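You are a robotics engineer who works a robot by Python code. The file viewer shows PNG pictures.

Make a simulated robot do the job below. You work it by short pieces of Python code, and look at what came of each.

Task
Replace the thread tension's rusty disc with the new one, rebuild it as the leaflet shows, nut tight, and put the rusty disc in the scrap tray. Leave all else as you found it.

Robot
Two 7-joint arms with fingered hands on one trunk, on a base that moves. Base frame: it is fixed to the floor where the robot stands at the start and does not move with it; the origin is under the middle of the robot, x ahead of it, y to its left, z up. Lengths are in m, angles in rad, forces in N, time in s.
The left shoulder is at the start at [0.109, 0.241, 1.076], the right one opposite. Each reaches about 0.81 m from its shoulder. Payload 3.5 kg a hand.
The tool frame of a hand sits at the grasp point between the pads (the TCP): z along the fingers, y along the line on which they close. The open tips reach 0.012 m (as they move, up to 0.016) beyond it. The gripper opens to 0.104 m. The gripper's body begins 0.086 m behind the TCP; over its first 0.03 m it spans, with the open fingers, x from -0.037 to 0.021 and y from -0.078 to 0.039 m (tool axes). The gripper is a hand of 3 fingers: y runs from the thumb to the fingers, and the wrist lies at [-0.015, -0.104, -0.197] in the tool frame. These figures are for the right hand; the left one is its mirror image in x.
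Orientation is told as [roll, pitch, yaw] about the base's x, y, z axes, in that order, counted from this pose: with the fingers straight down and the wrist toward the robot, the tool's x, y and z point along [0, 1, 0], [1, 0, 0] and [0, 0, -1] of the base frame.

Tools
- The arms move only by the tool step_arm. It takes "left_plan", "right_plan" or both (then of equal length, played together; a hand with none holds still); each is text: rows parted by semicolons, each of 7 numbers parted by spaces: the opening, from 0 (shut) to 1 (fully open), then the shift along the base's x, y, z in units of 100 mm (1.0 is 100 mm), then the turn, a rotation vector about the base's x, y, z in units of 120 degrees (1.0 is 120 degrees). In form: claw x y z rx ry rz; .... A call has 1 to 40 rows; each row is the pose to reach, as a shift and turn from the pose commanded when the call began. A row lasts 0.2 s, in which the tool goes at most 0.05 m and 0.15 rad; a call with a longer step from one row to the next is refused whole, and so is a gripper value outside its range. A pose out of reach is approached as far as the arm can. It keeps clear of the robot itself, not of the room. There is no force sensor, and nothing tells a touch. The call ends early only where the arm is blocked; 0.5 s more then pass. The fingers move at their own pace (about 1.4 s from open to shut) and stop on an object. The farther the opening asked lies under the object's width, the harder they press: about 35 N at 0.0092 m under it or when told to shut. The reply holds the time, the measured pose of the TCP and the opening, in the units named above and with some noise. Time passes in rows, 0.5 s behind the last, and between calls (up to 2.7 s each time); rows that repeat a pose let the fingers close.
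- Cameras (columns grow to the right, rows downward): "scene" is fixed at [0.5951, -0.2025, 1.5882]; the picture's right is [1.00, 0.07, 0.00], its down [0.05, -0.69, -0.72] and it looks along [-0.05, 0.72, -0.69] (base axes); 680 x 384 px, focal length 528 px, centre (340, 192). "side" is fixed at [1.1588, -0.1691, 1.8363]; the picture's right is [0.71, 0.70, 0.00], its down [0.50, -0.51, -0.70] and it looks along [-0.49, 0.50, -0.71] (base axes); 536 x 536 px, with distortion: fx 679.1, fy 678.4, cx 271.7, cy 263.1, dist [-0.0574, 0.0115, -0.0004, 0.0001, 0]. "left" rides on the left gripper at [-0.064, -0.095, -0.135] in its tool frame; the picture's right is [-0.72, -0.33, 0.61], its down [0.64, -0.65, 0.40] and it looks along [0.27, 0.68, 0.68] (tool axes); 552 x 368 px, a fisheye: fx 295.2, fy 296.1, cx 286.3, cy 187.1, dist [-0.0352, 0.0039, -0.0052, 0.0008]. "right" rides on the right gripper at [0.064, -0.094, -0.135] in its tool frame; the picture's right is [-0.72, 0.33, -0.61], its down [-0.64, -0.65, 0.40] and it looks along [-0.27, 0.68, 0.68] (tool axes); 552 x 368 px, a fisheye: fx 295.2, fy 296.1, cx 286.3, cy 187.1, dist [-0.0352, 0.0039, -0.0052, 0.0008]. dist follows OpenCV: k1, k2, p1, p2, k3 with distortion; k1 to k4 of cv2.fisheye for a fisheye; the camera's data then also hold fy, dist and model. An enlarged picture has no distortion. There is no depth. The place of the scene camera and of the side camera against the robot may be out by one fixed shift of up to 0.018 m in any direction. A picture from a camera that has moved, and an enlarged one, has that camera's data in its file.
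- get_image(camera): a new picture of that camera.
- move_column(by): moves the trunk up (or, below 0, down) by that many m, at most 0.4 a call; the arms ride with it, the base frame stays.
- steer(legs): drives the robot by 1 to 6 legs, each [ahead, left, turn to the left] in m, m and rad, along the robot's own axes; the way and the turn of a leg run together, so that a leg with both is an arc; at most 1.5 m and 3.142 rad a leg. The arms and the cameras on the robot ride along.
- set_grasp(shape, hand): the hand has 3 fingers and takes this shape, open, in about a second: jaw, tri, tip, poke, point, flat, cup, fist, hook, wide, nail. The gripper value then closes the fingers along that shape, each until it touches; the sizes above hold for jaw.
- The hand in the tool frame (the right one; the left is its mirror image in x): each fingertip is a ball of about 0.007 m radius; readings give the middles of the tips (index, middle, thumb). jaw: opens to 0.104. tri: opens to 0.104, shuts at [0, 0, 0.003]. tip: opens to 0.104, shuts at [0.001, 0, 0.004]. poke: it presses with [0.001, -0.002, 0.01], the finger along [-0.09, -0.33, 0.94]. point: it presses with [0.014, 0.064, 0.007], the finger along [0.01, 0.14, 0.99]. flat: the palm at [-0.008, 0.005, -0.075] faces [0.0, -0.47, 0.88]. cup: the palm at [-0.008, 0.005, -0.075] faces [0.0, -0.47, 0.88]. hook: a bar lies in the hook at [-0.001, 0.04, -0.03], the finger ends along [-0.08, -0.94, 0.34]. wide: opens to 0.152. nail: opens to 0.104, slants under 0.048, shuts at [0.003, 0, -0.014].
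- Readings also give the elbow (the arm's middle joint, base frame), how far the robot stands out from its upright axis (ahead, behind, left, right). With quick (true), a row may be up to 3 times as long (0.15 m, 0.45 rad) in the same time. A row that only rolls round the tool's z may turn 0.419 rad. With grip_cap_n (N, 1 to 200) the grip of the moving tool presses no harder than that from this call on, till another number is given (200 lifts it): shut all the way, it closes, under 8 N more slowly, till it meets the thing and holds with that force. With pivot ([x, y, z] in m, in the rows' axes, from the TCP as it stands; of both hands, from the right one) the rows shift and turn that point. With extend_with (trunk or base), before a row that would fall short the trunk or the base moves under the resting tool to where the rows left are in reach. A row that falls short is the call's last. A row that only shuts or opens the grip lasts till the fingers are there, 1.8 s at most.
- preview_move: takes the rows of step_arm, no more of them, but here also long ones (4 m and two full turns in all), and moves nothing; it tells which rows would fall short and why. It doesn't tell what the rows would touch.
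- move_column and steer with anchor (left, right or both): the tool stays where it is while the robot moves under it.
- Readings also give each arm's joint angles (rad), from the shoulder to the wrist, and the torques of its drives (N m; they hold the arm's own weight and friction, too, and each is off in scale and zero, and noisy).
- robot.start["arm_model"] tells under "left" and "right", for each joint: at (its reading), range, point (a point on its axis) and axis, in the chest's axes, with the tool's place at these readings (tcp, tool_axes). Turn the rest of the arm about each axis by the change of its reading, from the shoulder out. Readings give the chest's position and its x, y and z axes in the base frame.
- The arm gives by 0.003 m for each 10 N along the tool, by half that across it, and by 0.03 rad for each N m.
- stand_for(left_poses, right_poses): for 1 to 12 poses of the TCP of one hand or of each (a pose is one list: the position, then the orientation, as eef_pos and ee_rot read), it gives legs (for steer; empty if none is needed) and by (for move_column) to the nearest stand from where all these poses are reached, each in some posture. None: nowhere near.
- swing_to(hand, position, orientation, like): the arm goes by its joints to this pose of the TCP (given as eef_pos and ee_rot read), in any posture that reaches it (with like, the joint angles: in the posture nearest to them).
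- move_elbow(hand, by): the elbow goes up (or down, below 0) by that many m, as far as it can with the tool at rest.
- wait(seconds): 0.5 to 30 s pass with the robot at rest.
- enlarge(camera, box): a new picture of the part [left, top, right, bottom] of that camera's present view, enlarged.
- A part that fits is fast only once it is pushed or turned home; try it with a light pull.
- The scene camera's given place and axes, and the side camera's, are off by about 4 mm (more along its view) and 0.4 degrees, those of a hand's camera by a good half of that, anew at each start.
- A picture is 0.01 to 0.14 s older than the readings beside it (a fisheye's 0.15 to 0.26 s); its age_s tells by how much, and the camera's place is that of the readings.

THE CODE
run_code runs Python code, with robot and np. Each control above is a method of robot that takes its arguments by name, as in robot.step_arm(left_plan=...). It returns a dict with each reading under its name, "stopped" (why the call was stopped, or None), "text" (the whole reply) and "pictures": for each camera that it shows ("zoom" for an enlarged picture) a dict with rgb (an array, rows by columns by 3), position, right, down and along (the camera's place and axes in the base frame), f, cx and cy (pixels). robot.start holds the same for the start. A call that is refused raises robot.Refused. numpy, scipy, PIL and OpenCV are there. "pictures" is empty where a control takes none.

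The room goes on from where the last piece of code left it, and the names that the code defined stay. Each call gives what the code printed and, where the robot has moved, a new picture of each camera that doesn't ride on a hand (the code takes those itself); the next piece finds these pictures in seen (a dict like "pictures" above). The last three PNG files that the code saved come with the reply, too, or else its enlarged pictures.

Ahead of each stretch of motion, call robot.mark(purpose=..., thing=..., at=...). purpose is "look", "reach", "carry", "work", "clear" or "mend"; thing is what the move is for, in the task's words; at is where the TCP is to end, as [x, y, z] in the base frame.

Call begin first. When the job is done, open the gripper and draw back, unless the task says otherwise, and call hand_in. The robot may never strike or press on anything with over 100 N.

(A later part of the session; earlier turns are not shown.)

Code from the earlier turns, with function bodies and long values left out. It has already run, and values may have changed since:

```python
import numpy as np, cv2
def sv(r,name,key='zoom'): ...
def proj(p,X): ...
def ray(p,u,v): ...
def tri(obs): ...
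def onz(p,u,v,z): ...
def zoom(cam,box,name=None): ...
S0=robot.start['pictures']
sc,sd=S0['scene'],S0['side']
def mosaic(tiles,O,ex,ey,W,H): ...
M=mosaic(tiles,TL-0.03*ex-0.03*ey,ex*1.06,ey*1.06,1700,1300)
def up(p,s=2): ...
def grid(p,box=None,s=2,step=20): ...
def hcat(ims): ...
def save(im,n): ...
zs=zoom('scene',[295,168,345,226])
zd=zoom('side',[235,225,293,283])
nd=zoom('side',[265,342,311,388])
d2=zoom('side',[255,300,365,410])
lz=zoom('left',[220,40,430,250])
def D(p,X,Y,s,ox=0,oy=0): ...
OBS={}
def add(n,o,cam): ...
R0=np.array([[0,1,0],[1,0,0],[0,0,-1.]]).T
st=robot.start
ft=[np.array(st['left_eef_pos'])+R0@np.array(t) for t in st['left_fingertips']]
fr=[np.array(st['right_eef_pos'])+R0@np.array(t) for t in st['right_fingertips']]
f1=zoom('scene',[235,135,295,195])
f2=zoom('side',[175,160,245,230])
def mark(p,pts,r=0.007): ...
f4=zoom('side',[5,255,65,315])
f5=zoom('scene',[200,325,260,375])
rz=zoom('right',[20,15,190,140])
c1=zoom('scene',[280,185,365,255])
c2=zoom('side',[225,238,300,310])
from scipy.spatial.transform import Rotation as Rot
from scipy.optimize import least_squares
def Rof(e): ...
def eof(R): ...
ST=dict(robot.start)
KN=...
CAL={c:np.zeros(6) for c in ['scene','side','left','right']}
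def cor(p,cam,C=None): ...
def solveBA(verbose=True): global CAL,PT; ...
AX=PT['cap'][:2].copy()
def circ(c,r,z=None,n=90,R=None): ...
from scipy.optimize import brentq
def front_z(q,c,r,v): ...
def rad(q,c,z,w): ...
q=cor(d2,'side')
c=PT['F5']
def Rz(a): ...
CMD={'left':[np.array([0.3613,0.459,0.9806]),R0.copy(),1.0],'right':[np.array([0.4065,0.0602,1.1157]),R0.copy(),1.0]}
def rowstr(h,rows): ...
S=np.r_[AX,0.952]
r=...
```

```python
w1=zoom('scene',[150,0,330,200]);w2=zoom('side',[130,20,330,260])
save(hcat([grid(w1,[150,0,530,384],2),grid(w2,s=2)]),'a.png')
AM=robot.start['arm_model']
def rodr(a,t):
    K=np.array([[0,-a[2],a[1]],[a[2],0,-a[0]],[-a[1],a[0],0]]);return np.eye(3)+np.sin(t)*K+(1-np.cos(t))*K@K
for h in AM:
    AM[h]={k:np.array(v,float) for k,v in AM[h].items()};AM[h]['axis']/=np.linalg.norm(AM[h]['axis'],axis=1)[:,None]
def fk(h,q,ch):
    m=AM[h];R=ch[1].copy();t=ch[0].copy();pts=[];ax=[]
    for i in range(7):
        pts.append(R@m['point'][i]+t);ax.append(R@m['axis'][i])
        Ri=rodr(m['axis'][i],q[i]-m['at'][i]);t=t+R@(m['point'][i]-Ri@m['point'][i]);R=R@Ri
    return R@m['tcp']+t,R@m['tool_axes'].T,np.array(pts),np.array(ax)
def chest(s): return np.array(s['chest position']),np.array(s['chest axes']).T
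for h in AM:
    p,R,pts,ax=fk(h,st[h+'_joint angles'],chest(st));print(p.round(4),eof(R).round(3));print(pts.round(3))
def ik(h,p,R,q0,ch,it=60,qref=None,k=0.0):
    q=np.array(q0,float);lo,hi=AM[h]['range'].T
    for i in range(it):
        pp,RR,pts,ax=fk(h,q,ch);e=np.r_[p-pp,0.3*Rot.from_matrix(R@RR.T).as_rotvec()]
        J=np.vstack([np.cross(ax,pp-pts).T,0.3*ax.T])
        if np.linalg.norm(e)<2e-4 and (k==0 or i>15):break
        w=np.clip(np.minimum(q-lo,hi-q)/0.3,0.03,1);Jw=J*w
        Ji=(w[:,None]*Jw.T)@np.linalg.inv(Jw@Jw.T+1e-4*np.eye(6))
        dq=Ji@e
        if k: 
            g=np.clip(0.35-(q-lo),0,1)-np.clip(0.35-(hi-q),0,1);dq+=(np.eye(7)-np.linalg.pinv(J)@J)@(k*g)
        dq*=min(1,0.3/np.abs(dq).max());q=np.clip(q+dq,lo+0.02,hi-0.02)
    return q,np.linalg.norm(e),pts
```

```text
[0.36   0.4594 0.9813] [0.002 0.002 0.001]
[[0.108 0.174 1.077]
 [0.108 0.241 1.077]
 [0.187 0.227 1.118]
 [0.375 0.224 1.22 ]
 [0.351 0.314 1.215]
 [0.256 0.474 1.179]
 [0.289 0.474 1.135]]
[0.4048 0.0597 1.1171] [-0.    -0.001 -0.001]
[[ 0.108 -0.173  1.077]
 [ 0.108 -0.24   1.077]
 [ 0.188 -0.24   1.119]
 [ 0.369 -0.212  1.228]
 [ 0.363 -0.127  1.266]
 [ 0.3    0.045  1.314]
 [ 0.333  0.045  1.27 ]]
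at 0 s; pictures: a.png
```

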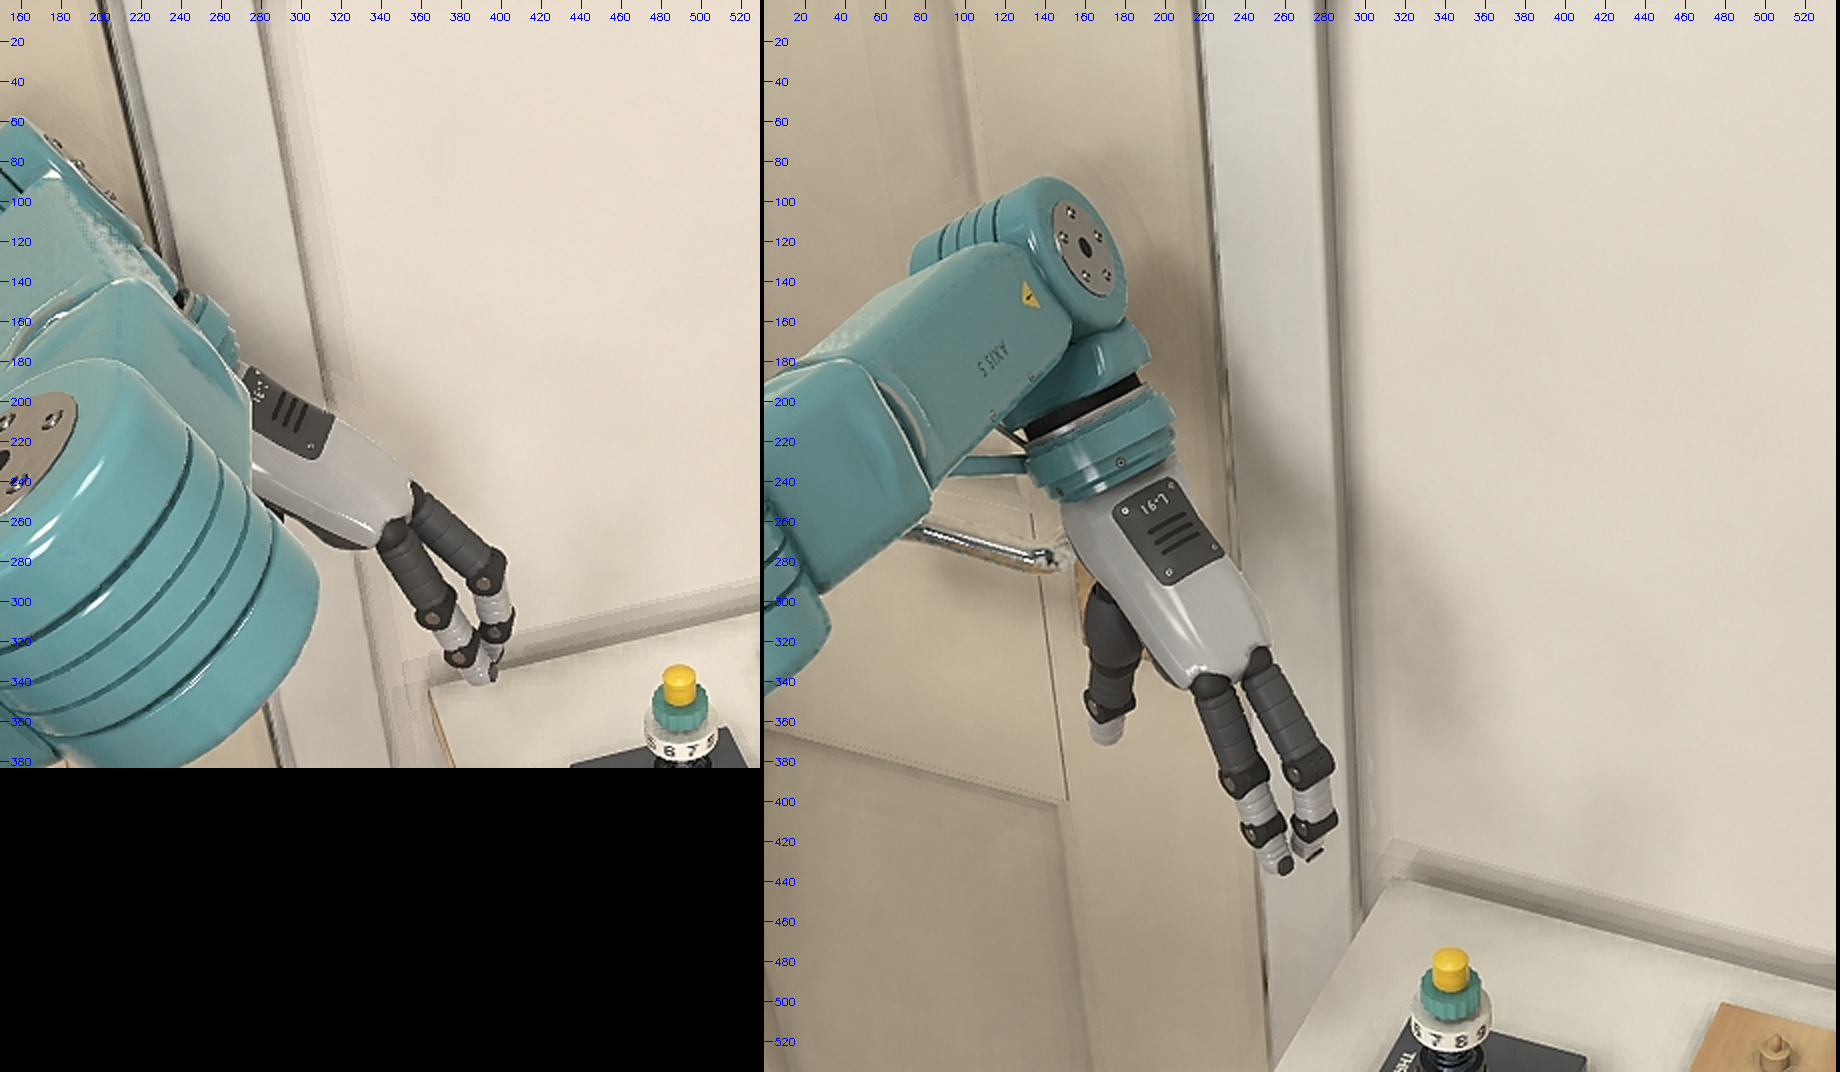

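```python
def vline(obs):
    A=[];b=[]
    for p,u,v in obs:
        d=ray(p,u,v);n=np.array([-d[1],d[0]]);n/=np.linalg.norm(n);A.append(n);b.append(n@p['position'][:2])
    return np.linalg.lstsq(np.array(A),np.array(b),rcond=None)[0]
q1,q2=cor(w1,'scene'),cor(w2,'side')
Wp=vline([D(q1,258,30,2,150),D(q1,392,760,2,150),D(q2,1318-764,30,2),D(q2,1350-764,900,2)])
TC,_=tri([D(q1,429,690,2,150),D(q2,1397-764,877,2)])
TH=np.arctan2(*(PT['F0']-PT['N0']+PT['F5']-PT['N5'])[[1,0]]);ex=np.array([np.cos(TH),np.sin(TH),0]);ey=np.array([-np.sin(TH),np.cos(TH),0])
print(Wp,TC,_,TH,'frame',Wp@ey[:2],'table end',TC@ey,'table front',TC@ex,'stud',AX@ex[:2],AX@ey[:2])
def chest_at(x,y,hd,dz=0,bow=0.2516,fwd=0.087):
    R=Rz(hd)@Rot.from_euler('y',bow).as_matrix();return np.array([x,y,1.0815+dz])+Rz(hd)@[fwd,0,0],R
def sweep(h,P,q0,ch,y0=0.4,k=0.3,show=True):
    qs,e,pts=ik(h,P,Rz(y0)@R0,q0,ch,200,k=k);out={}
    for sg in(1,-1):
        q=qs.copy();a=y0
        while abs(a-y0)<3.3:
            q2,e,pts=ik(h,P,Rz(a)@R0,q,ch,25,k=k)
            if e>1e-3:break
            q=q2;out[round(a,2)]=(q,pts);a+=sg*0.2
    return dict(sorted(out.items()))
for stand in [(0,0,0,0),(0,0,0,.15,.1,.04),(0.075,0.08,0.41,0),(0.075,0.08,0.41,.15,.1,.04),(0.12,0.1,0.5,.2,.1,.04)]:
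    o=sweep('left',S,st['left_joint angles'],chest_at(*stand));ks=list(o);print(stand,ks[0],ks[-1])
    for a in ks[::4]: print('  ',a,o[a][0].round(2),'elbow',o[a][1][3].round(2),'ey',(o[a][1][[1,3,5]]@ey).round(2))
```

```text
[0.32961051 0.57670219] [0.35497522 0.58459339 0.84380231] [0.0006 0.0006] 0.4127918419297857 frame 0.39603247986858425 table end 0.393085333627425 table front 0.5596791594236386 stud 0.6530922223527779 0.22881614124746882
(0, 0, 0, 0) -2.0 1.0
   -2.0 [2.28 0.37 2.36 0.73 0.78 1.99 0.36] elbow [0.36 0.37 1.18] ey [0.18 0.19 0.29]
   -1.2 [2.4  0.24 2.11 1.22 1.21 1.71 0.74] elbow [0.36 0.34 1.22] ey [0.18 0.17 0.33]
   -0.4 [ 2.21 -0.06  1.73  1.69  1.79  1.66  1.15] elbow [0.39 0.25 1.19] ey [0.18 0.07 0.32]
   0.4 [ 2.15 -0.34  1.66  1.97  1.91  1.27  1.81] elbow [0.39 0.17 1.17] ey [ 0.18 -0.    0.25]
(0, 0, 0, 0.15, 0.1, 0.04) -1.6 1.0
   -1.6 [1.66 0.46 2.23 0.44 1.39 1.79 0.72] elbow [0.32 0.39 1.21] ey [0.2  0.23 0.32]
   -0.8 [1.84 0.18 2.1  1.25 1.75 1.48 0.89] elbow [0.35 0.32 1.26] ey [0.2  0.15 0.33]
   0.0 [ 1.95 -0.04  2.16  1.69  2.07  1.07  1.25] elbow [0.35 0.25 1.3 ] ey [0.2  0.09 0.28]
   0.8 [ 2.05 -0.2   2.32  1.79  2.11  0.42  1.9 ] elbow [0.35 0.2  1.32] ey [0.2  0.05 0.2 ]
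Traceback (most recent call last):
  File "code11", line 23, in <module>
    o=sweep('left',S,st['left_joint angles'],chest_at(*stand));ks=list(o);print(stand,ks[0],ks[-1])
                                                                                      ~~^^^
IndexError: list index out of range
at 0 s; pictures: none, as the robot has not moved
```

```python
import time
rng=np.random.default_rng(0)
def stroke(h,ch,ymid,n=14):
    best=[];lo,hi=AM[h]['range'].T
    for t in range(n):
        q,e,pts=ik(h,S,Rz(ymid)@R0,lo+(hi-lo)*rng.uniform(.15,.85,7),ch,50,k=0.3)
        if e>1e-3: continue
        out={}
        for sg in(1,-1):
            qq=q.copy();a=ymid
            while -0.21<a<4.3:
                q2,e,pts=ik(h,S,Rz(a)@R0,qq,ch,12)
                el=pts[3];elc=ch[1].T@(el-ch[0])
                if e>1e-3 or el@ey>0.31 or (abs(elc[1])<0.2 and elc[0]<0.17) or np.abs(q2-qq).max()>0.7:break
                qq=q2;out[round(a,2)]=(qq,pts);a+=sg*0.2
        if out: best.append((max(out)-min(out),min(out),max(out),out))
    best.sort(key=lambda b:-b[0]);return best
t0=time.time()
for h,stands in [('left',[(0,0,0,0),(0.13,0.05,0,0),(0.12,0.05,0.41,0),(0.12,0.05,0.41,.25,.05,.04),(0.15,0.03,0.2,.25,.05,.04),(0.15,0.05,0.2,.4,0,.02)]),('right',[(0.18,0.12,0.41,0),(0.18,0.12,0.41,.2,.05,.04)])]:
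  for stand in stands:
    b=stroke(h,chest_at(*stand),1.4)
    print(h,stand,[(x[1],x[2]) for x in b[:5]])
    if b:
        o=b[0][3]
        for a in sorted(o)[::6]: print('     ',a,o[a][0].round(2),'elbow',o[a][1][3].round(2),'ey',(o[a][1][[1,3,5]]@ey).round(2))
print(time.time()-t0)
```

```text
left (0, 0, 0, 0) [(-0.2, 3.2), (-0.2, 3.2), (1.0, 3.4), (1.4, 3.4), (1.2, 3.2)]
      -0.2 [ 1.78 -0.1   1.29  1.79 -0.92 -1.98 -1.65] elbow [0.41 0.24 1.07] ey [0.18 0.05 0.3 ]
      1.0 [ 1.35 -0.22  0.76  1.96 -1.04 -1.74 -0.31] elbow [0.38 0.19 0.96] ey [0.18 0.02 0.18]
      2.2 [ 1.49 -0.19  0.78  1.43 -1.7  -1.89  0.96] elbow [0.4 0.2 1. ] ey [0.18 0.03 0.12]
left (0.13, 0.05, 0, 0) [(1.2, 4.2), (1.2, 4.2), (1.2, 4.2), (1.2, 1.4)]
      1.2 [ 1.21 -0.33  0.61  2.47 -1.3  -1.92 -0.46] elbow [0.49 0.21 0.93] ey [ 0.17 -0.    0.17]
      2.4 [ 1.3  -0.35  0.67  2.02 -1.93 -1.96  0.71] elbow [0.5  0.2  0.95] ey [ 0.17 -0.01  0.13]
      3.6 [ 1.99 -0.28  1.54  1.66 -2.3  -1.99  2.07] elbow [0.53 0.24 1.13] ey [0.17 0.   0.22]
left (0.12, 0.05, 0.41, 0) []
left (0.12, 0.05, 0.41, 0.25, 0.05, 0.04) [(0.6, 3.0), (0.8, 3.0)]
      0.6 [ 0.32  0.24 -0.25  1.83  0.02 -1.44  0.47] elbow [0.15 0.4  1.05] ey [0.24 0.3  0.22]
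      1.8 [ 0.54 -0.15 -0.18  1.42 -0.73 -1.86  1.38] elbow [0.25 0.31 1.08] ey [0.24 0.19 0.13]
      3.0 [ 1.12 -0.26  0.61  0.46 -1.02 -1.98  2.52] elbow [0.35 0.35 1.21] ey [0.24 0.18 0.16]
left (0.15, 0.03, 0.2, 0.25, 0.05, 0.04) [(0.4, 4.0), (1.0, 4.0), (1.4, 4.0), (1.4, 4.0)]
      0.4 [-0.02  0.4   0.15  2.07  0.29 -1.39  0.24] elbow [0.15 0.4  1.05] ey [0.19 0.31 0.25]
      1.6 [ 0.25 -0.01  0.08  1.88 -0.68 -1.82  1.06] elbow [0.25 0.29 1.04] ey [0.19 0.17 0.14]
      2.8 [ 0.79 -0.32  0.72  1.3  -1.3  -1.98  1.87] elbow [0.38 0.24 1.13] ey [0.19 0.07 0.15]
      4.0 [ 1.23 -0.17  1.53  1.04 -1.4  -1.99  2.88] elbow [0.44 0.31 1.22] ey [0.19 0.11 0.26]
left (0.15, 0.05, 0.2, 0.4, 0, 0.02) [(0.6, 2.8), (0.8, 2.8), (0.8, 2.8), (1.0, 2.8), (1.4, 2.8)]
      0.6 [-0.05  0.29 -0.06  1.59 -0.05 -0.95  0.58] elbow [0.14 0.38 1.19] ey [0.21 0.29 0.22]
      1.8 [ 0.27 -0.12  0.17  1.24 -0.81 -1.45  1.55] elbow [0.25 0.28 1.2 ] ey [0.21 0.16 0.13]
right (0.18, 0.12, 0.41, 0) [(0.6, 2.6), (0.6, 2.6), (0.6, 2.6), (0.6, 2.6), (0.6, 2.6)]
      0.6 [ 1.7  -0.38 -1.24  1.48  0.73 -1.89  1.39] elbow [0.57 0.18 1.05] ey [-0.2  -0.07  0.19]
      1.8 [ 1.39 -0.33 -0.83  1.47  0.91 -1.65 -0.02] elbow [0.57 0.15 0.98] ey [-0.2  -0.09  0.12]
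right (0.18, 0.12, 0.41, 0.2, 0.05, 0.04) [(0.6, 2.4), (0.6, 2.4), (0.6, 2.4), (0.6, 2.4), (0.6, 2.4)]
      0.6 [ 0.83 -0.38 -1.18  1.25  0.03 -1.55  1.06] elbow [0.46 0.13 1.1 ] ey [-0.2  -0.07  0.19]
      1.8 [ 0.82 -0.3  -0.87  1.17  0.69 -1.28 -0.42] elbow [0.48 0.11 1.09] ey [-0.2  -0.09  0.12]
1.5232813358306885
at 0 s; pictures: none, as the robot has not moved
```

```python
def reach(h,P,R,ch,n=8):
    lo,hi=AM[h]['range'].T;best=None
    for t in range(n):
        q,e,pts=ik(h,np.array(P),R,lo+(hi-lo)*rng.uniform(.15,.85,7),ch,60,k=0.3)
        if e<1e-3:
            m=np.minimum(q-lo,hi-q).min()
            if best is None or m>best[0]:best=(m,q,pts)
    return best
t0=time.time()
for dz,bow,fw in[(0,.2516,.087),(0.12,.15,.06),(0.2,.1,.05)]:
  for x,y,hd in[(0.05,0.05,0.1),(0.1,0.05,0.1),(0.1,0.0,0.2),(0.1,0.08,0),(0.15,0.1,0),(0.15,0.0,0.2),(0.15,0.05,0.2),(0.18,0.0,0.3),(0.18,-0.05,0.35),(0.2,0.05,0.15)]:
    ch=chest_at(x,y,hd,dz,bow,fw);b=stroke('left',ch,1.4,16)
    r1=[reach('right',PT['N5'],Rz(a)@R0,ch,5) for a in(0.8,1.2)]
    r2=reach('right',[0.525,0.43,0.875],Rz(1.3)@R0,ch,5)
    print(dz,(x,y,hd),[(v[1],v[2]) for v in b[:2]],[None if r is None else round(r[1][3],2) for r in r1+[r2]],round(np.array([x,y,0])@ey,2))
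print(time.time()-t0)
```

```text
0 (0.05, 0.05, 0.1) [(0.6, 2.0), (0.6, 2.0)] [None, None, None] 0.03
0 (0.1, 0.05, 0.1) [(1.0, 1.8), (1.0, 1.8)] [None, None, None] 0.01
0 (0.1, 0.0, 0.2) [(0.6, 2.2), (0.6, 2.2)] [None, None, None] -0.04
0 (0.1, 0.08, 0) [] [None, None, None] 0.03
0 (0.15, 0.1, 0) [] [np.float64(0.91), np.float64(0.75), None] 0.03
0 (0.15, 0.0, 0.2) [(0.8, 2.2), (0.8, 2.2)] [None, None, None] -0.06
0 (0.15, 0.05, 0.2) [] [np.float64(1.02), np.float64(0.92), None] -0.01
0 (0.18, 0.0, 0.3) [] [np.float64(1.03), np.float64(0.97), None] -0.07
0 (0.18, -0.05, 0.35) [(0.8, 2.2), (0.8, 2.2)] [np.float64(0.71), np.float64(0.65), None] -0.12
0 (0.2, 0.05, 0.15) [] [np.float64(1.16), np.float64(1.09), None] -0.03
0.12 (0.05, 0.05, 0.1) [(-0.2, 3.8), (-0.2, 3.8)] [None, None, None] 0.03
0.12 (0.1, 0.05, 0.1) [(0.2, 2.2), (0.2, 2.2)] [None, None, None] 0.01
0.12 (0.1, 0.0, 0.2) [(-0.2, 4.0), (-0.2, 4.0)] [None, None, None] -0.04
0.12 (0.1, 0.08, 0) [(0.2, 2.2), (0.2, 2.2)] [None, None, None] 0.03
0.12 (0.15, 0.1, 0) [(1.4, 1.8), (1.4, 1.8)] [None, None, None] 0.03
0.12 (0.15, 0.0, 0.2) [(-0.2, 2.6), (-0.2, 2.6)] [None, None, None] -0.06
0.12 (0.15, 0.05, 0.2) [(0.4, 1.8), (0.4, 1.8)] [np.float64(0.63), None, None] -0.01
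0.12 (0.18, 0.0, 0.3) [(0.4, 2.2), (0.4, 2.2)] [np.float64(0.65), np.float64(0.52), None] -0.07
0.12 (0.18, -0.05, 0.35) [(-0.2, 4.2), (-0.2, 4.2)] [None, None, None] -0.12
0.12 (0.2, 0.05, 0.15) [(1.4, 2.0), (1.4, 2.0)] [np.float64(0.87), np.float64(0.76), None] -0.03
0.2 (0.05, 0.05, 0.1) [(-0.2, 3.6), (-0.2, 3.6)] [None, None, None] 0.03
0.2 (0.1, 0.05, 0.1) [(0.4, 4.0), (0.8, 4.2)] [None, None, None] 0.01
0.2 (0.1, 0.0, 0.2) [(-0.2, 3.8), (-0.2, 3.8)] [None, None, None] -0.04
0.2 (0.1, 0.08, 0) [(1.0, 1.6)] [None, None, None] 0.03
0.2 (0.15, 0.1, 0) [] [None, None, None] 0.03
0.2 (0.15, 0.0, 0.2) [(-0.2, 4.2), (0.2, 4.2)] [None, None, None] -0.06
0.2 (0.15, 0.05, 0.2) [(0.0, 1.4), (0.6, 1.6)] [None, None, None] -0.01
0.2 (0.18, 0.0, 0.3) [(0.0, 2.6), (0.8, 2.6)] [None, None, None] -0.07
0.2 (0.18, -0.05, 0.35) [(-0.2, 4.0), (-0.2, 4.0)] [None, None, None] -0.12
0.2 (0.2, 0.05, 0.15) [(1.0, 1.6)] [None, None, None] -0.03
12.644063234329224
at 0 s; pictures: none, as the robot has not moved
```

```python
from scipy.spatial.transform import Slerp
LOG=[]
def path(h,wps,v=0.035,w=0.13,nmin=2,ease=True):
    """smooth rows through waypoints (p,R,g)"""
    P=[CMD[h]]+[[np.array(a[0],float),a[1],a[2]] for a in wps]
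    L=[max(np.linalg.norm(b[0]-a[0])/v,np.linalg.norm(Rot.from_matrix(b[1]@a[1].T).as_rotvec())/w,1e-3) for a,b in zip(P,P[1:])]
    s=np.r_[0,np.cumsum(L)]
    n=max(nmin,int(np.ceil(s[-1]*(1.25 if ease else 1))))
    return sample(P,s,n,ease)
def sample(P,s,n,ease=True):
    t=np.arange(1,n+1)/n
    if ease: t=t-0.24*np.sin(2*np.pi*t)/(2*np.pi)
    t=np.clip(t,0,1)*s[-1]
    sl=Slerp(s,Rot.from_matrix(np.array([a[1] for a in P])))
    return [(np.array([np.interp(x,s,[a[0][k] for a in P]) for k in range(3)]),sl(min(x,s[-1])).as_matrix(),float(np.interp(x,s,[a[2] for a in P]))) for x in t]
def pose(h): return np.array(ST[h+'_eef_pos']),Rof(ST[h+'_ee_rot'])
def show(h='left'):
    p,R=pose(h)
    print(h,'t',ST['clock'],'pos',p,'err mm',np.round((p-CMD[h][0])*1000,1),'rot',ST[h+'_ee_rot'],'rerr',np.round(Rot.from_matrix(R@CMD[h][1].T).as_rotvec(),3),'w',ST[h+'_width'])
    print('   tips',ST[h+'_fingertips'],'\n   q',ST[h+'_joint angles'],'tq',ST[h+'_joint torques'],'elbow',ST[h+'_elbow'],'ey %.3f'%(np.array(ST[h+'_elbow'])@ey))
def run(left=None,right=None,quiet=False,**kw):
    n=max(len(left or []),len(right or []));a={}
    for h,rows in(('left',left),('right',right)):
        if rows: a[h+'_plan']=rowstr(h,list(rows)+[rows[-1]]*(n-len(rows)))
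    r=robot.step_arm(**a,**kw);ST.update(r)
    for h,rows in(('left',left),('right',right)):
        if rows:
            CMD[h]=[np.array(rows[-1][0]),rows[-1][1],rows[-1][2]]
            LOG.append((h,CMD[h][0].copy(),CMD[h][1].copy(),pose(h),r[h+'_joint torques'],r[h+'_joint angles']))
            if not quiet: show(h)
    if r['stopped']: print('STOPPED',r['stopped'],r['text'])
    return r
def G(w): return float(np.clip(w/0.104,0,1))
def snap(cam,X,half=0.03):
    """enlarged picture round the point X; returns raw picture with cam/Rt"""
    base=robot.get_image(camera=cam)['pictures'][cam] if cam in('left','right') else S0[cam]
    base=dict(base)
    if cam in('left','right'): base['Rt']=pose(cam)[1]
    q=cor(base,cam);u,v=proj(q,X)[0];hp=half*q['f']/np.linalg.norm(X-q['position'])
    H,W=base['rgb'].shape[:2]
    p=zoom(cam,[max(0,u-hp),max(0,v-hp),min(W,u+hp),min(H,v+hp)]);p=dict(p);p['cam']=cam
    if 'Rt' in base:p['Rt']=base['Rt']
    return p
def C(p): return cor(p,p['cam'])
RW=Rz(0.4)@R0
T=np.r_[AX,1.0]-RW@[0.002,0,0]
robot.mark(purpose='reach',thing='yellow cap of the thread tension',at=list(T))
l=path('left',[([0.41,0.455,1.012],Rz(0.15)@R0,0.8),(T+[-.03,-.01,.01],Rz(0.35)@R0,0.5),(T,RW,G(0.036))])
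rr=path('right',[([0.40,-0.13,1.10],Rz(0.2)@R0,1.0)])
r=run(l,rr);print(r['text'])
```

```text
left t 1.9 pos [0.507  0.4696 1.0003] err mm [-0.2 -0.2  0.3] rot [-0.001, 0.003, 0.395] rerr [-0.002  0.002 -0.005] w 0.0349
   tips [[-0.0061, 0.02, 0.0029], [0.0112, 0.0229, 0.0023], [-0.0007, -0.0213, 0.0021]] 
   q [1.799, -0.255, 1.127, 1.925, 2.059, 1.751, 2.033] tq [13.4, -0.66, -5.15, -0.55, 0.71, -0.42, -0.13] elbow [0.4081, 0.1883, 1.0814] ey 0.009
right t 1.9 pos [ 0.3979 -0.1325  1.1027] err mm [-2.1 -2.5  2.7] rot [0.001, -0.003, 0.202] rerr [ 0.002 -0.003  0.002] w 0.1034
   tips [[0.0061, 0.0589, 0.0025], [-0.0106, 0.0585, 0.0045], [0.0002, -0.0597, 0.0022]] 
   q [2.424, 0.792, -1.276, 2.255, -1.407, 1.674, -1.826] tq [8.05, -2.35, 3.83, -3.27, -0.55, -0.11, 0.05] elbow [0.2938, -0.4378, 1.2153] ey -0.519
clock: 1.9
left_eef_pos: [0.507, 0.4696, 1.0003]
left_ee_rot: [-0.001, 0.003, 0.395]
left_width: 0.0349
left_shape: jaw
left_fingertips: [[-0.0061, 0.02, 0.0029], [0.0112, 0.0229, 0.0023], [-0.0007, -0.0213, 0.0021]]
left_joint angles: [1.799, -0.255, 1.127, 1.925, 2.059, 1.751, 2.033]
left_joint torques: [13.4, -0.66, -5.15, -0.55, 0.71, -0.42, -0.13]
left_elbow: [0.4081, 0.1883, 1.0814]
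right_eef_pos: [0.3979, -0.1325, 1.1027]
right_ee_rot: [0.001, -0.003, 0.202]
right_width: 0.1034
right_shape: jaw
right_fingertips: [[0.0061, 0.0589, 0.0025], [-0.0106, 0.0585, 0.0045], [0.0002, -0.0597, 0.0022]]
right_joint angles: [2.424, 0.792, -1.276, 2.255, -1.407, 1.674, -1.826]
right_joint torques: [8.05, -2.35, 3.83, -3.27, -0.55, -0.11, 0.05]
right_elbow: [0.2938, -0.4378, 1.2153]
left joints allow a turn about the tool's z of: [2.269, -0.698]
right joints allow a turn about the tool's z of: [3.84, -1.047]
trunk travel left (down, up): [-0.175, 0.579]
robot x, y, heading: [0.0017, -0.002, 0.002]
stands out: [0.562, 0.24, 0.512, 0.504]
chest position: [0.0887, 0.0003, 1.0812]
chest axes: [[0.9685, 0.0, -0.2491], [0.0, 1.0, -0.0001], [0.2491, 0.0001, 0.9685]]
at 2 s; pictures: scene, side
```

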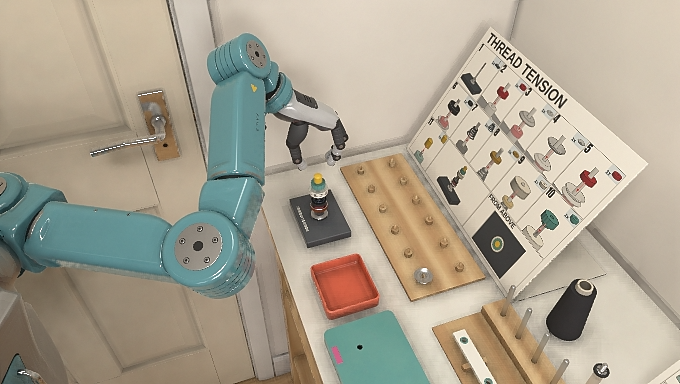

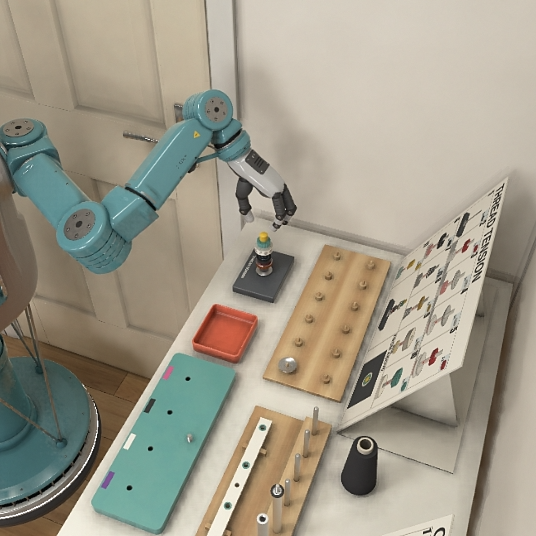

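```python
def tips(h='left'):
    p,R=pose(h);return [p+R@np.array(t) for t in ST[h+'_fingertips']]
def upright(p):
    """rotate a picture's camera so that world z is up (virtual pinhole)"""
    return p
def virt(p,X,half,N=600):
    """upright virtual pinhole view of corrected picture p centred on X"""
    q=C(p);a=X-q['position'];d=np.linalg.norm(a);a=a/d
    rt=np.cross(a,[0,0,1.]);rt/=np.linalg.norm(rt);dn=np.cross(a,rt)
    v=dict(position=q['position'],right=rt,down=dn,along=a,f=N/2/(half/d),cx=(N-1)/2,cy=(N-1)/2,cam=p['cam'],src=p)
    uu,vv=np.meshgrid(np.arange(N),np.arange(N))
    P=q['position']+a+((uu.reshape(-1,1)-v['cx'])*rt+(vv.reshape(-1,1)-v['cy'])*dn)/v['f']
    m=proj(q,P).reshape(N,N,2).astype(np.float32)
    v['rgb']=cv2.remap(p['rgb'].astype(np.uint8),m[...,0],m[...,1],cv2.INTER_CUBIC);return v
def back(v,u,w):
    """virtual pixel -> raw observation"""
    X=v['position']+ray(v,u,w);uv=proj(C(v['src']),X)[0];return (v['src'],uv[0],uv[1])
def draw(v,curves=(),balls=(),col=(255,0,0),gam=1.0):
    im=(255*(v['rgb']/255.)**gam).astype(np.uint8).copy()
    for c in curves:
        for u,w in proj(v,c): cv2.circle(im,(int(round(u)),int(round(w))),1,col,-1) if False else im.__setitem__((slice(int(round(w)),int(round(w))+2),slice(int(round(u)),int(round(u))+2)),col) if 0<=u<im.shape[1]-2 and 0<=w<im.shape[0]-2 else None
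    for X in balls:
        u,w=proj(v,X)[0];cv2.circle(im,(int(round(u)),int(round(w))),int(0.007*v['f']/((X-v['position'])@v['along'])),(0,200,255),1)
    return im
def views(X,half=0.03,cams=('left','scene','side'),N=600):
    return [virt(snap(c,np.array(X),half*1.1),np.array(X),half,N) for c in cams]
STK=[(.0075,.965),(.0075,.9533),(.0129,.9513),(.0129,.9422),(.017,.9383),(.017,.9275),(.014,.907),(.016,.8968),(.016,.8713)]
V=views([*AX,0.965],0.055)
save(hcat([draw(v,[circ(AX,r,z,40) for r,z in STK],tips()) for v in V]),'a.png')
hA=snap('left',np.array([0.55,0.48,0.87]),0.13);save(grid(hA,s=3),'b.png')
save(up(robot.get_image(camera='left')['pictures']['left']),'c.png')
```

```text
at 2 s; pictures: a.png, b.png, c.png
```

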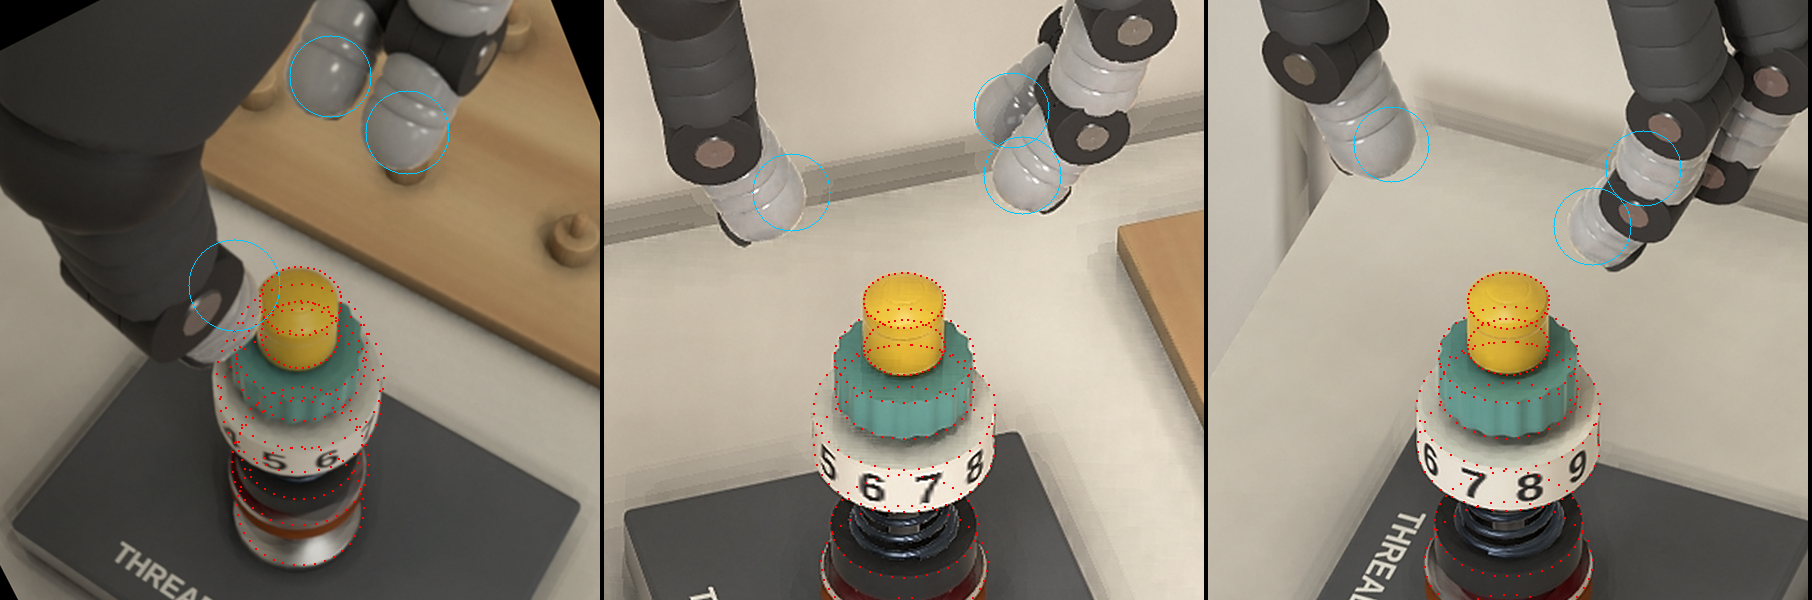

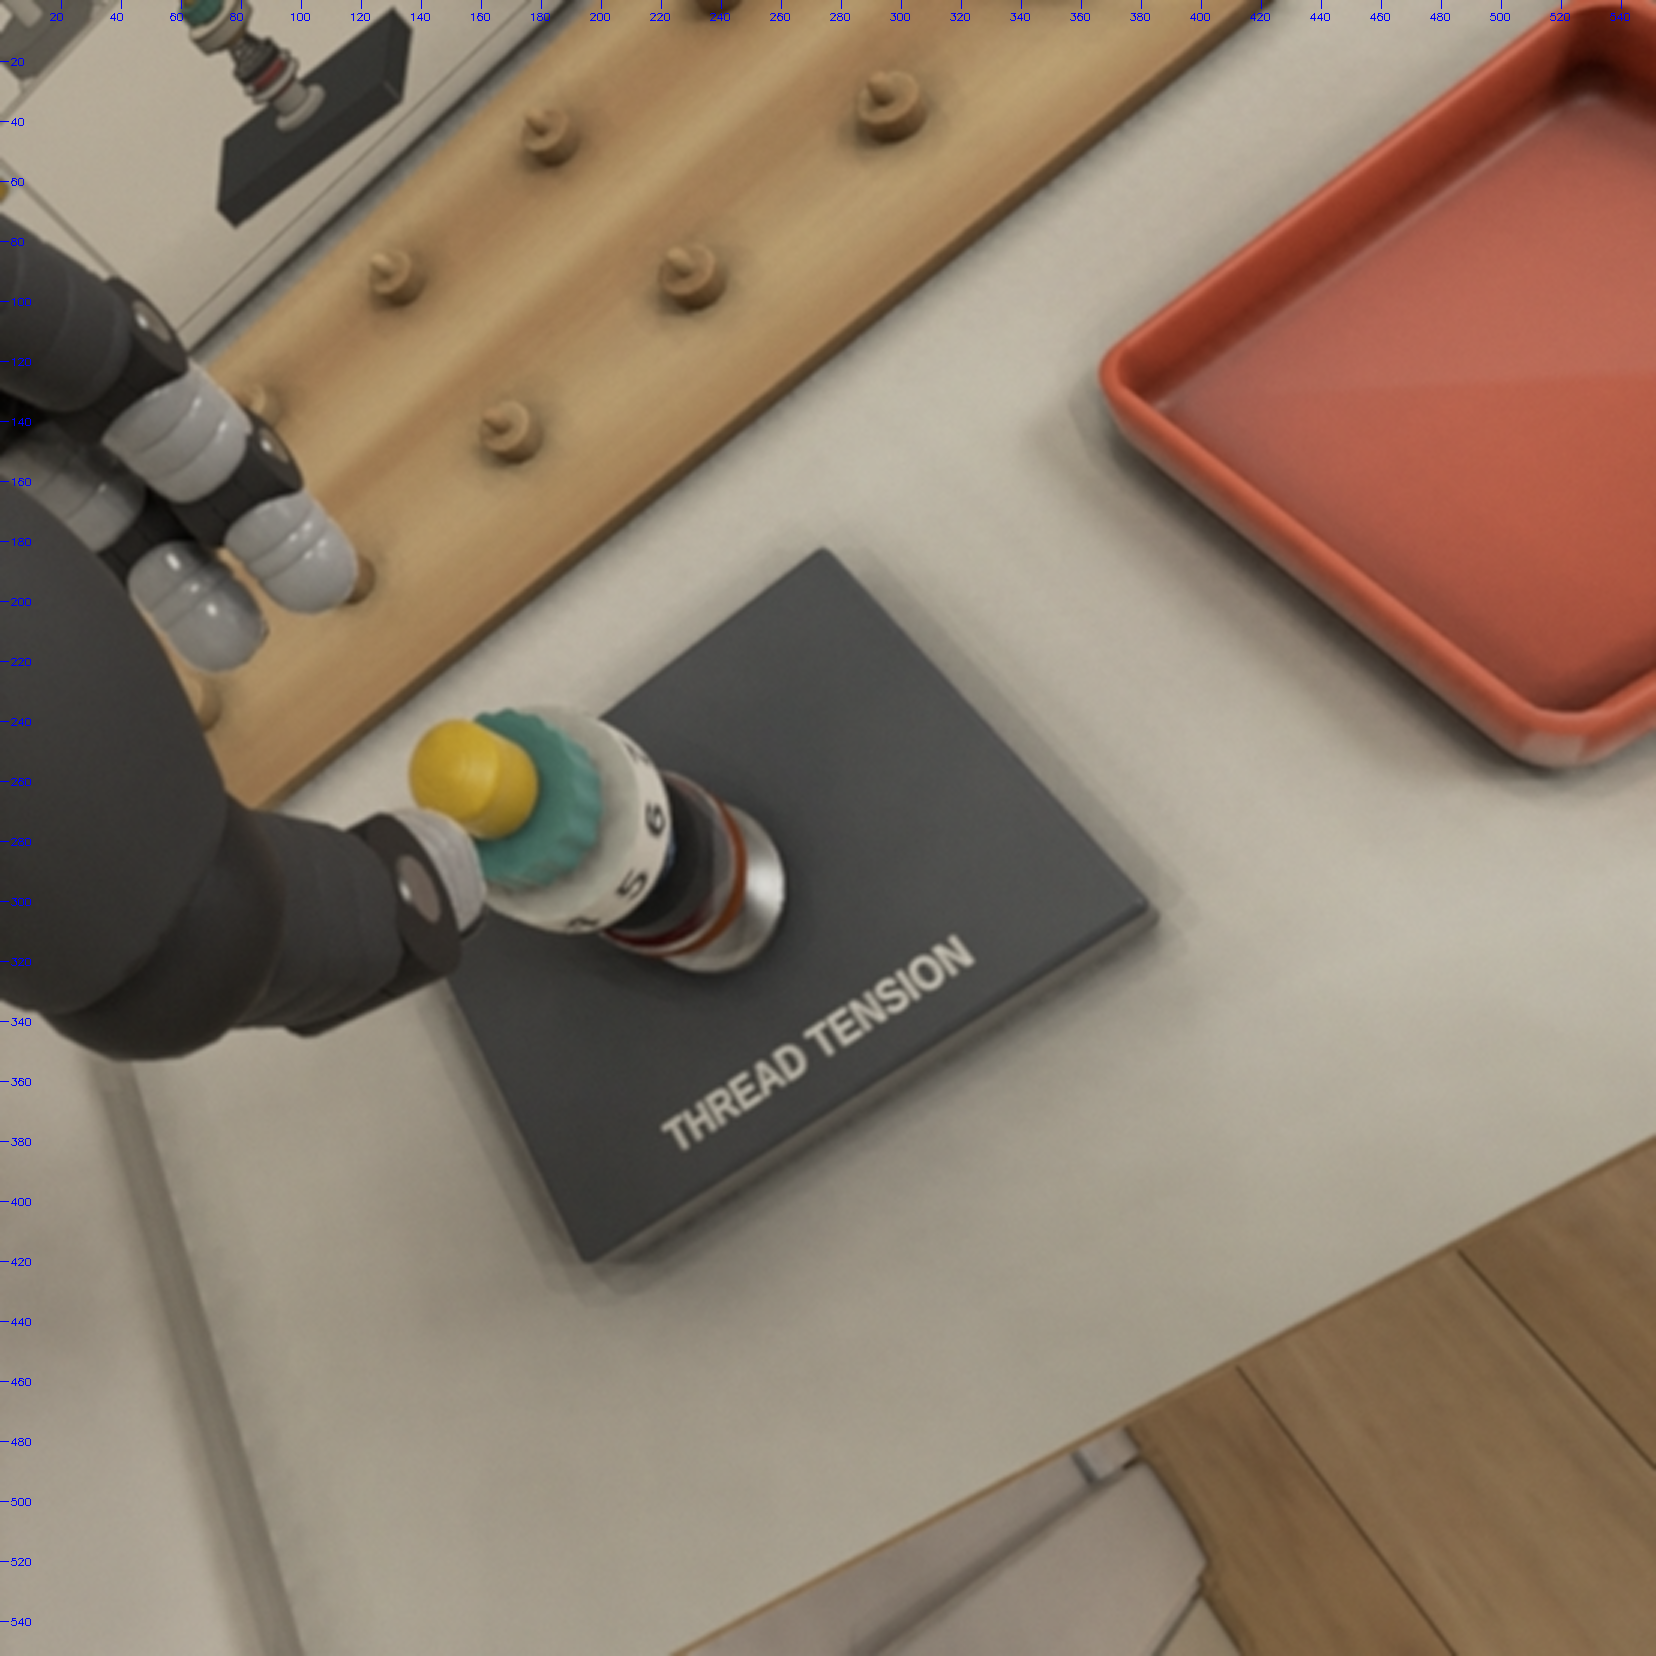

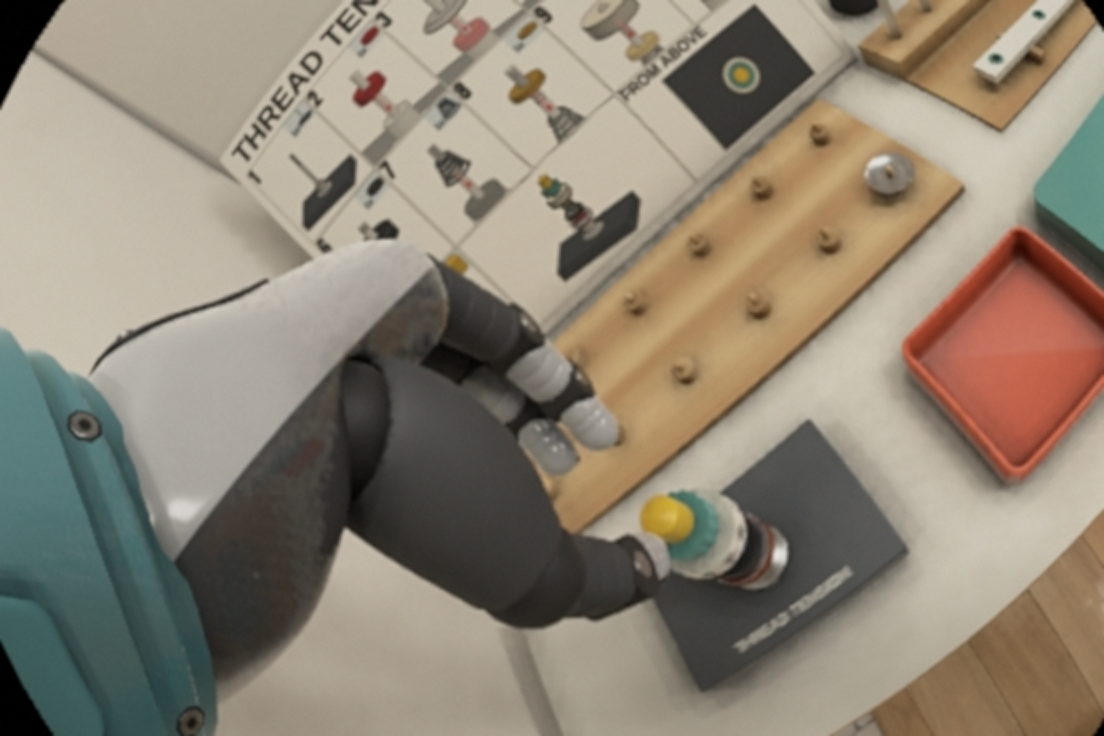

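```python
for n,(x,y) in dict(N2=(491,428),N3=(674,257),N4=(878,93),F2=(379,261),F3=(535,126),pC=(824,551),pD=(1150,905),pA=(586,1258)).items(): add(n,D(hA,x,y,3),'left')
vl,vs,vd=V
KN+= [('scene',)+back(vs,1022-604,176)+(tips()[0],),('scene',)+back(vs,1011-604,110)+(tips()[1],),('left',)+back(vl,408,132)+(tips()[0],),('left',)+back(vl,330,76)+(tips()[1],)]
solveBA()
AX=PT['cap'][:2].copy()
V=views([*AX,0.98],0.04)
save(hcat([draw(v,[circ(AX,r,z,40) for r,z in STK[:6]],tips()) for v in V]),'a.png')
```

```text
N2 left [-0.03 -2.24]
F2 left [-0.19  0.68]
F3 left [-0.35 -1.75]
N4 right [1.04 0.19]
N4 left [-0.33 -1.74]
N5 left [0.65 0.41]
N5 right [0.25 1.68]
F5 left [-0.55 -1.06]
bFn left [0.41 0.49]
pC right [ 1.19 -1.02]
pD left [ 0.6  -0.32]
pD right [-1.06  1.15]
pD left [-1.15 -0.24]
KN side [0.25 0.19]
KN side [ 0.42 -0.7 ]
KN side [-0.15 -0.45]
KN scene [ 0.97 -0.41]
KN scene [0.02 0.35]
KN side [ 0.09 -0.08]
KN side [-1.04  0.96]
KN scene [ 0.1  -0.48]
KN scene [ 0.02 -0.35]
KN left [0.13 0.75]
KN left [0.06 0.84]
scene [-0.0013 -0.004  -0.0071  0.0003  0.0006  0.004 ]
side [-0.0046 -0.0015 -0.0114 -0.0011 -0.0045 -0.0023]
left [ 0.0034  0.0035 -0.0008 -0.0008  0.0019  0.0011]
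right [-0.0025 -0.0008 -0.0005 -0.0007 -0.      0.0006]
N0 [0.5778 0.606  0.8746]
F0 [0.6418 0.6339 0.8746]
N1 [0.601  0.5531 0.8746]
F1 [0.6648 0.5806 0.8746]
N2 [0.6238 0.4999 0.8746]
F2 [0.6881 0.5276 0.8747]
N3 [0.6472 0.4467 0.8747]
F3 [0.7109 0.4747 0.8745]
bNf [0.5346 0.6191 0.8573]
bFf [0.6614 0.6749 0.8571]
N4 [0.6699 0.394  0.8746]
N5 [0.6933 0.3408 0.8747]
F4 [0.7343 0.4214 0.8747]
F5 [0.7571 0.3687 0.8746]
bFn [0.8007 0.3551 0.8576]
bNn [0.6736 0.3001 0.8576]
cap [0.5064 0.4709 0.9679]
pA [0.4451 0.5077 0.8674]
pB [0.521  0.5412 0.8674]
pC [0.5676 0.434  0.8671]
pD [0.492  0.4005 0.8676]
at 2 s; pictures: a.png
```

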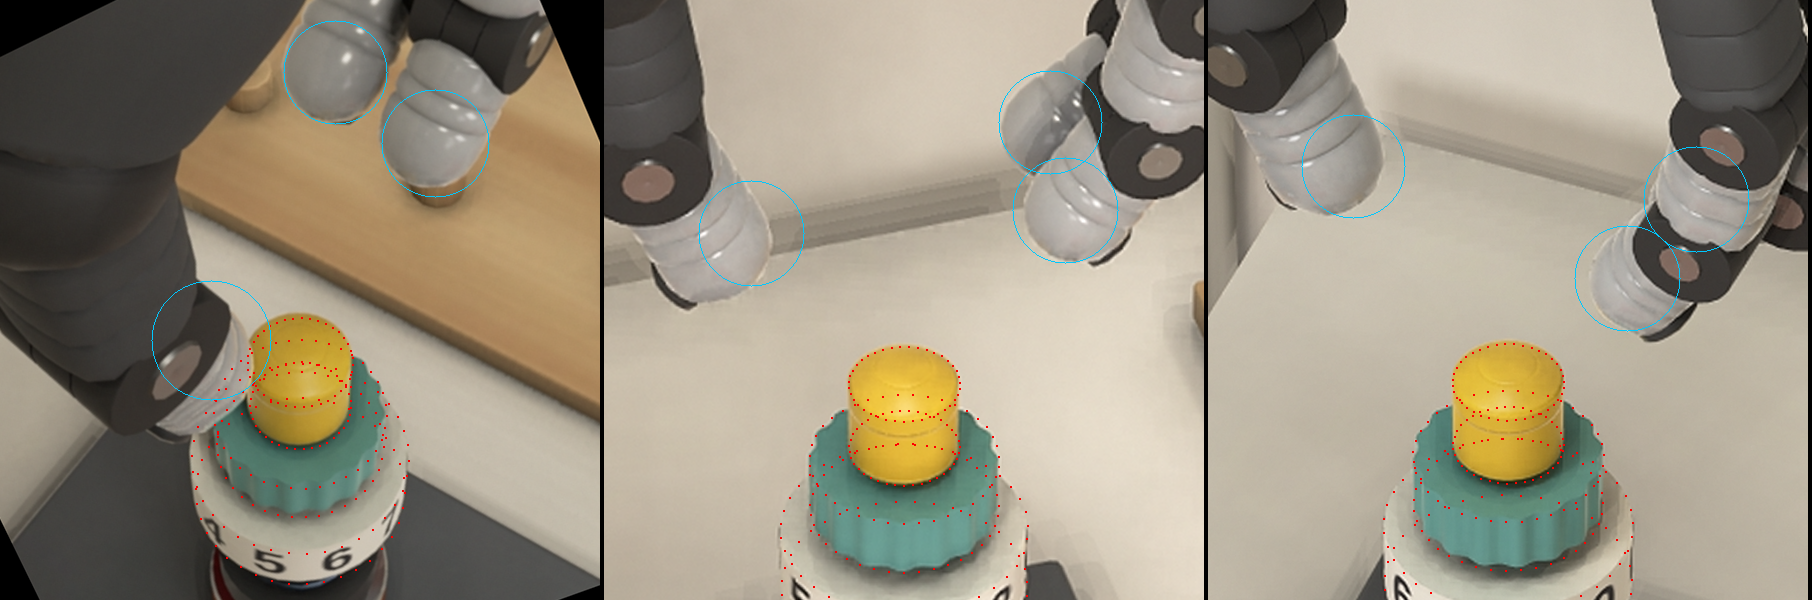

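```python
def rd(t=0.5,h='left'):
    r=robot.wait(seconds=t);ST.update(r);show(h);return r
rd();show('right')
V=views([*AX,0.98],0.04)
save(hcat([draw(v,[circ(AX,r,z,40) for r,z in STK[:6]],tips()) for v in V]),'a.png')
```

```text
left t 2.4 pos [0.5073 0.4699 0.9984] err mm [ 0.1  0.1 -1.6] rot [-0.002, 0.003, 0.404] rerr [-0.003  0.002  0.004] w 0.0356
   tips [[-0.006, 0.0252, 0.004], [0.0114, 0.0249, 0.0035], [-0.0003, -0.0256, 0.0024]] 
   q [1.798, -0.26, 1.127, 1.929, 2.058, 1.745, 2.042] tq [12.81, -0.53, -6.11, -0.82, 0.56, -0.42, 0.0] elbow [0.4061, 0.1921, 1.0785] ey 0.013
right t 2.4 pos [ 0.3982 -0.1322  1.1026] err mm [-1.8 -2.2  2.6] rot [0.001, -0.002, 0.201] rerr [ 0.001 -0.002  0.001] w 0.1034
   tips [[0.0061, 0.0589, 0.0025], [-0.0106, 0.0585, 0.0045], [0.0002, -0.0597, 0.0022]] 
   q [2.424, 0.789, -1.276, 2.251, -1.407, 1.676, -1.824] tq [8.6, -1.94, 3.6, -3.17, -0.59, -0.25, 0.03] elbow [0.2964, -0.4354, 1.2119] ey -0.518
at 2 s; pictures: scene, side, a.png
```

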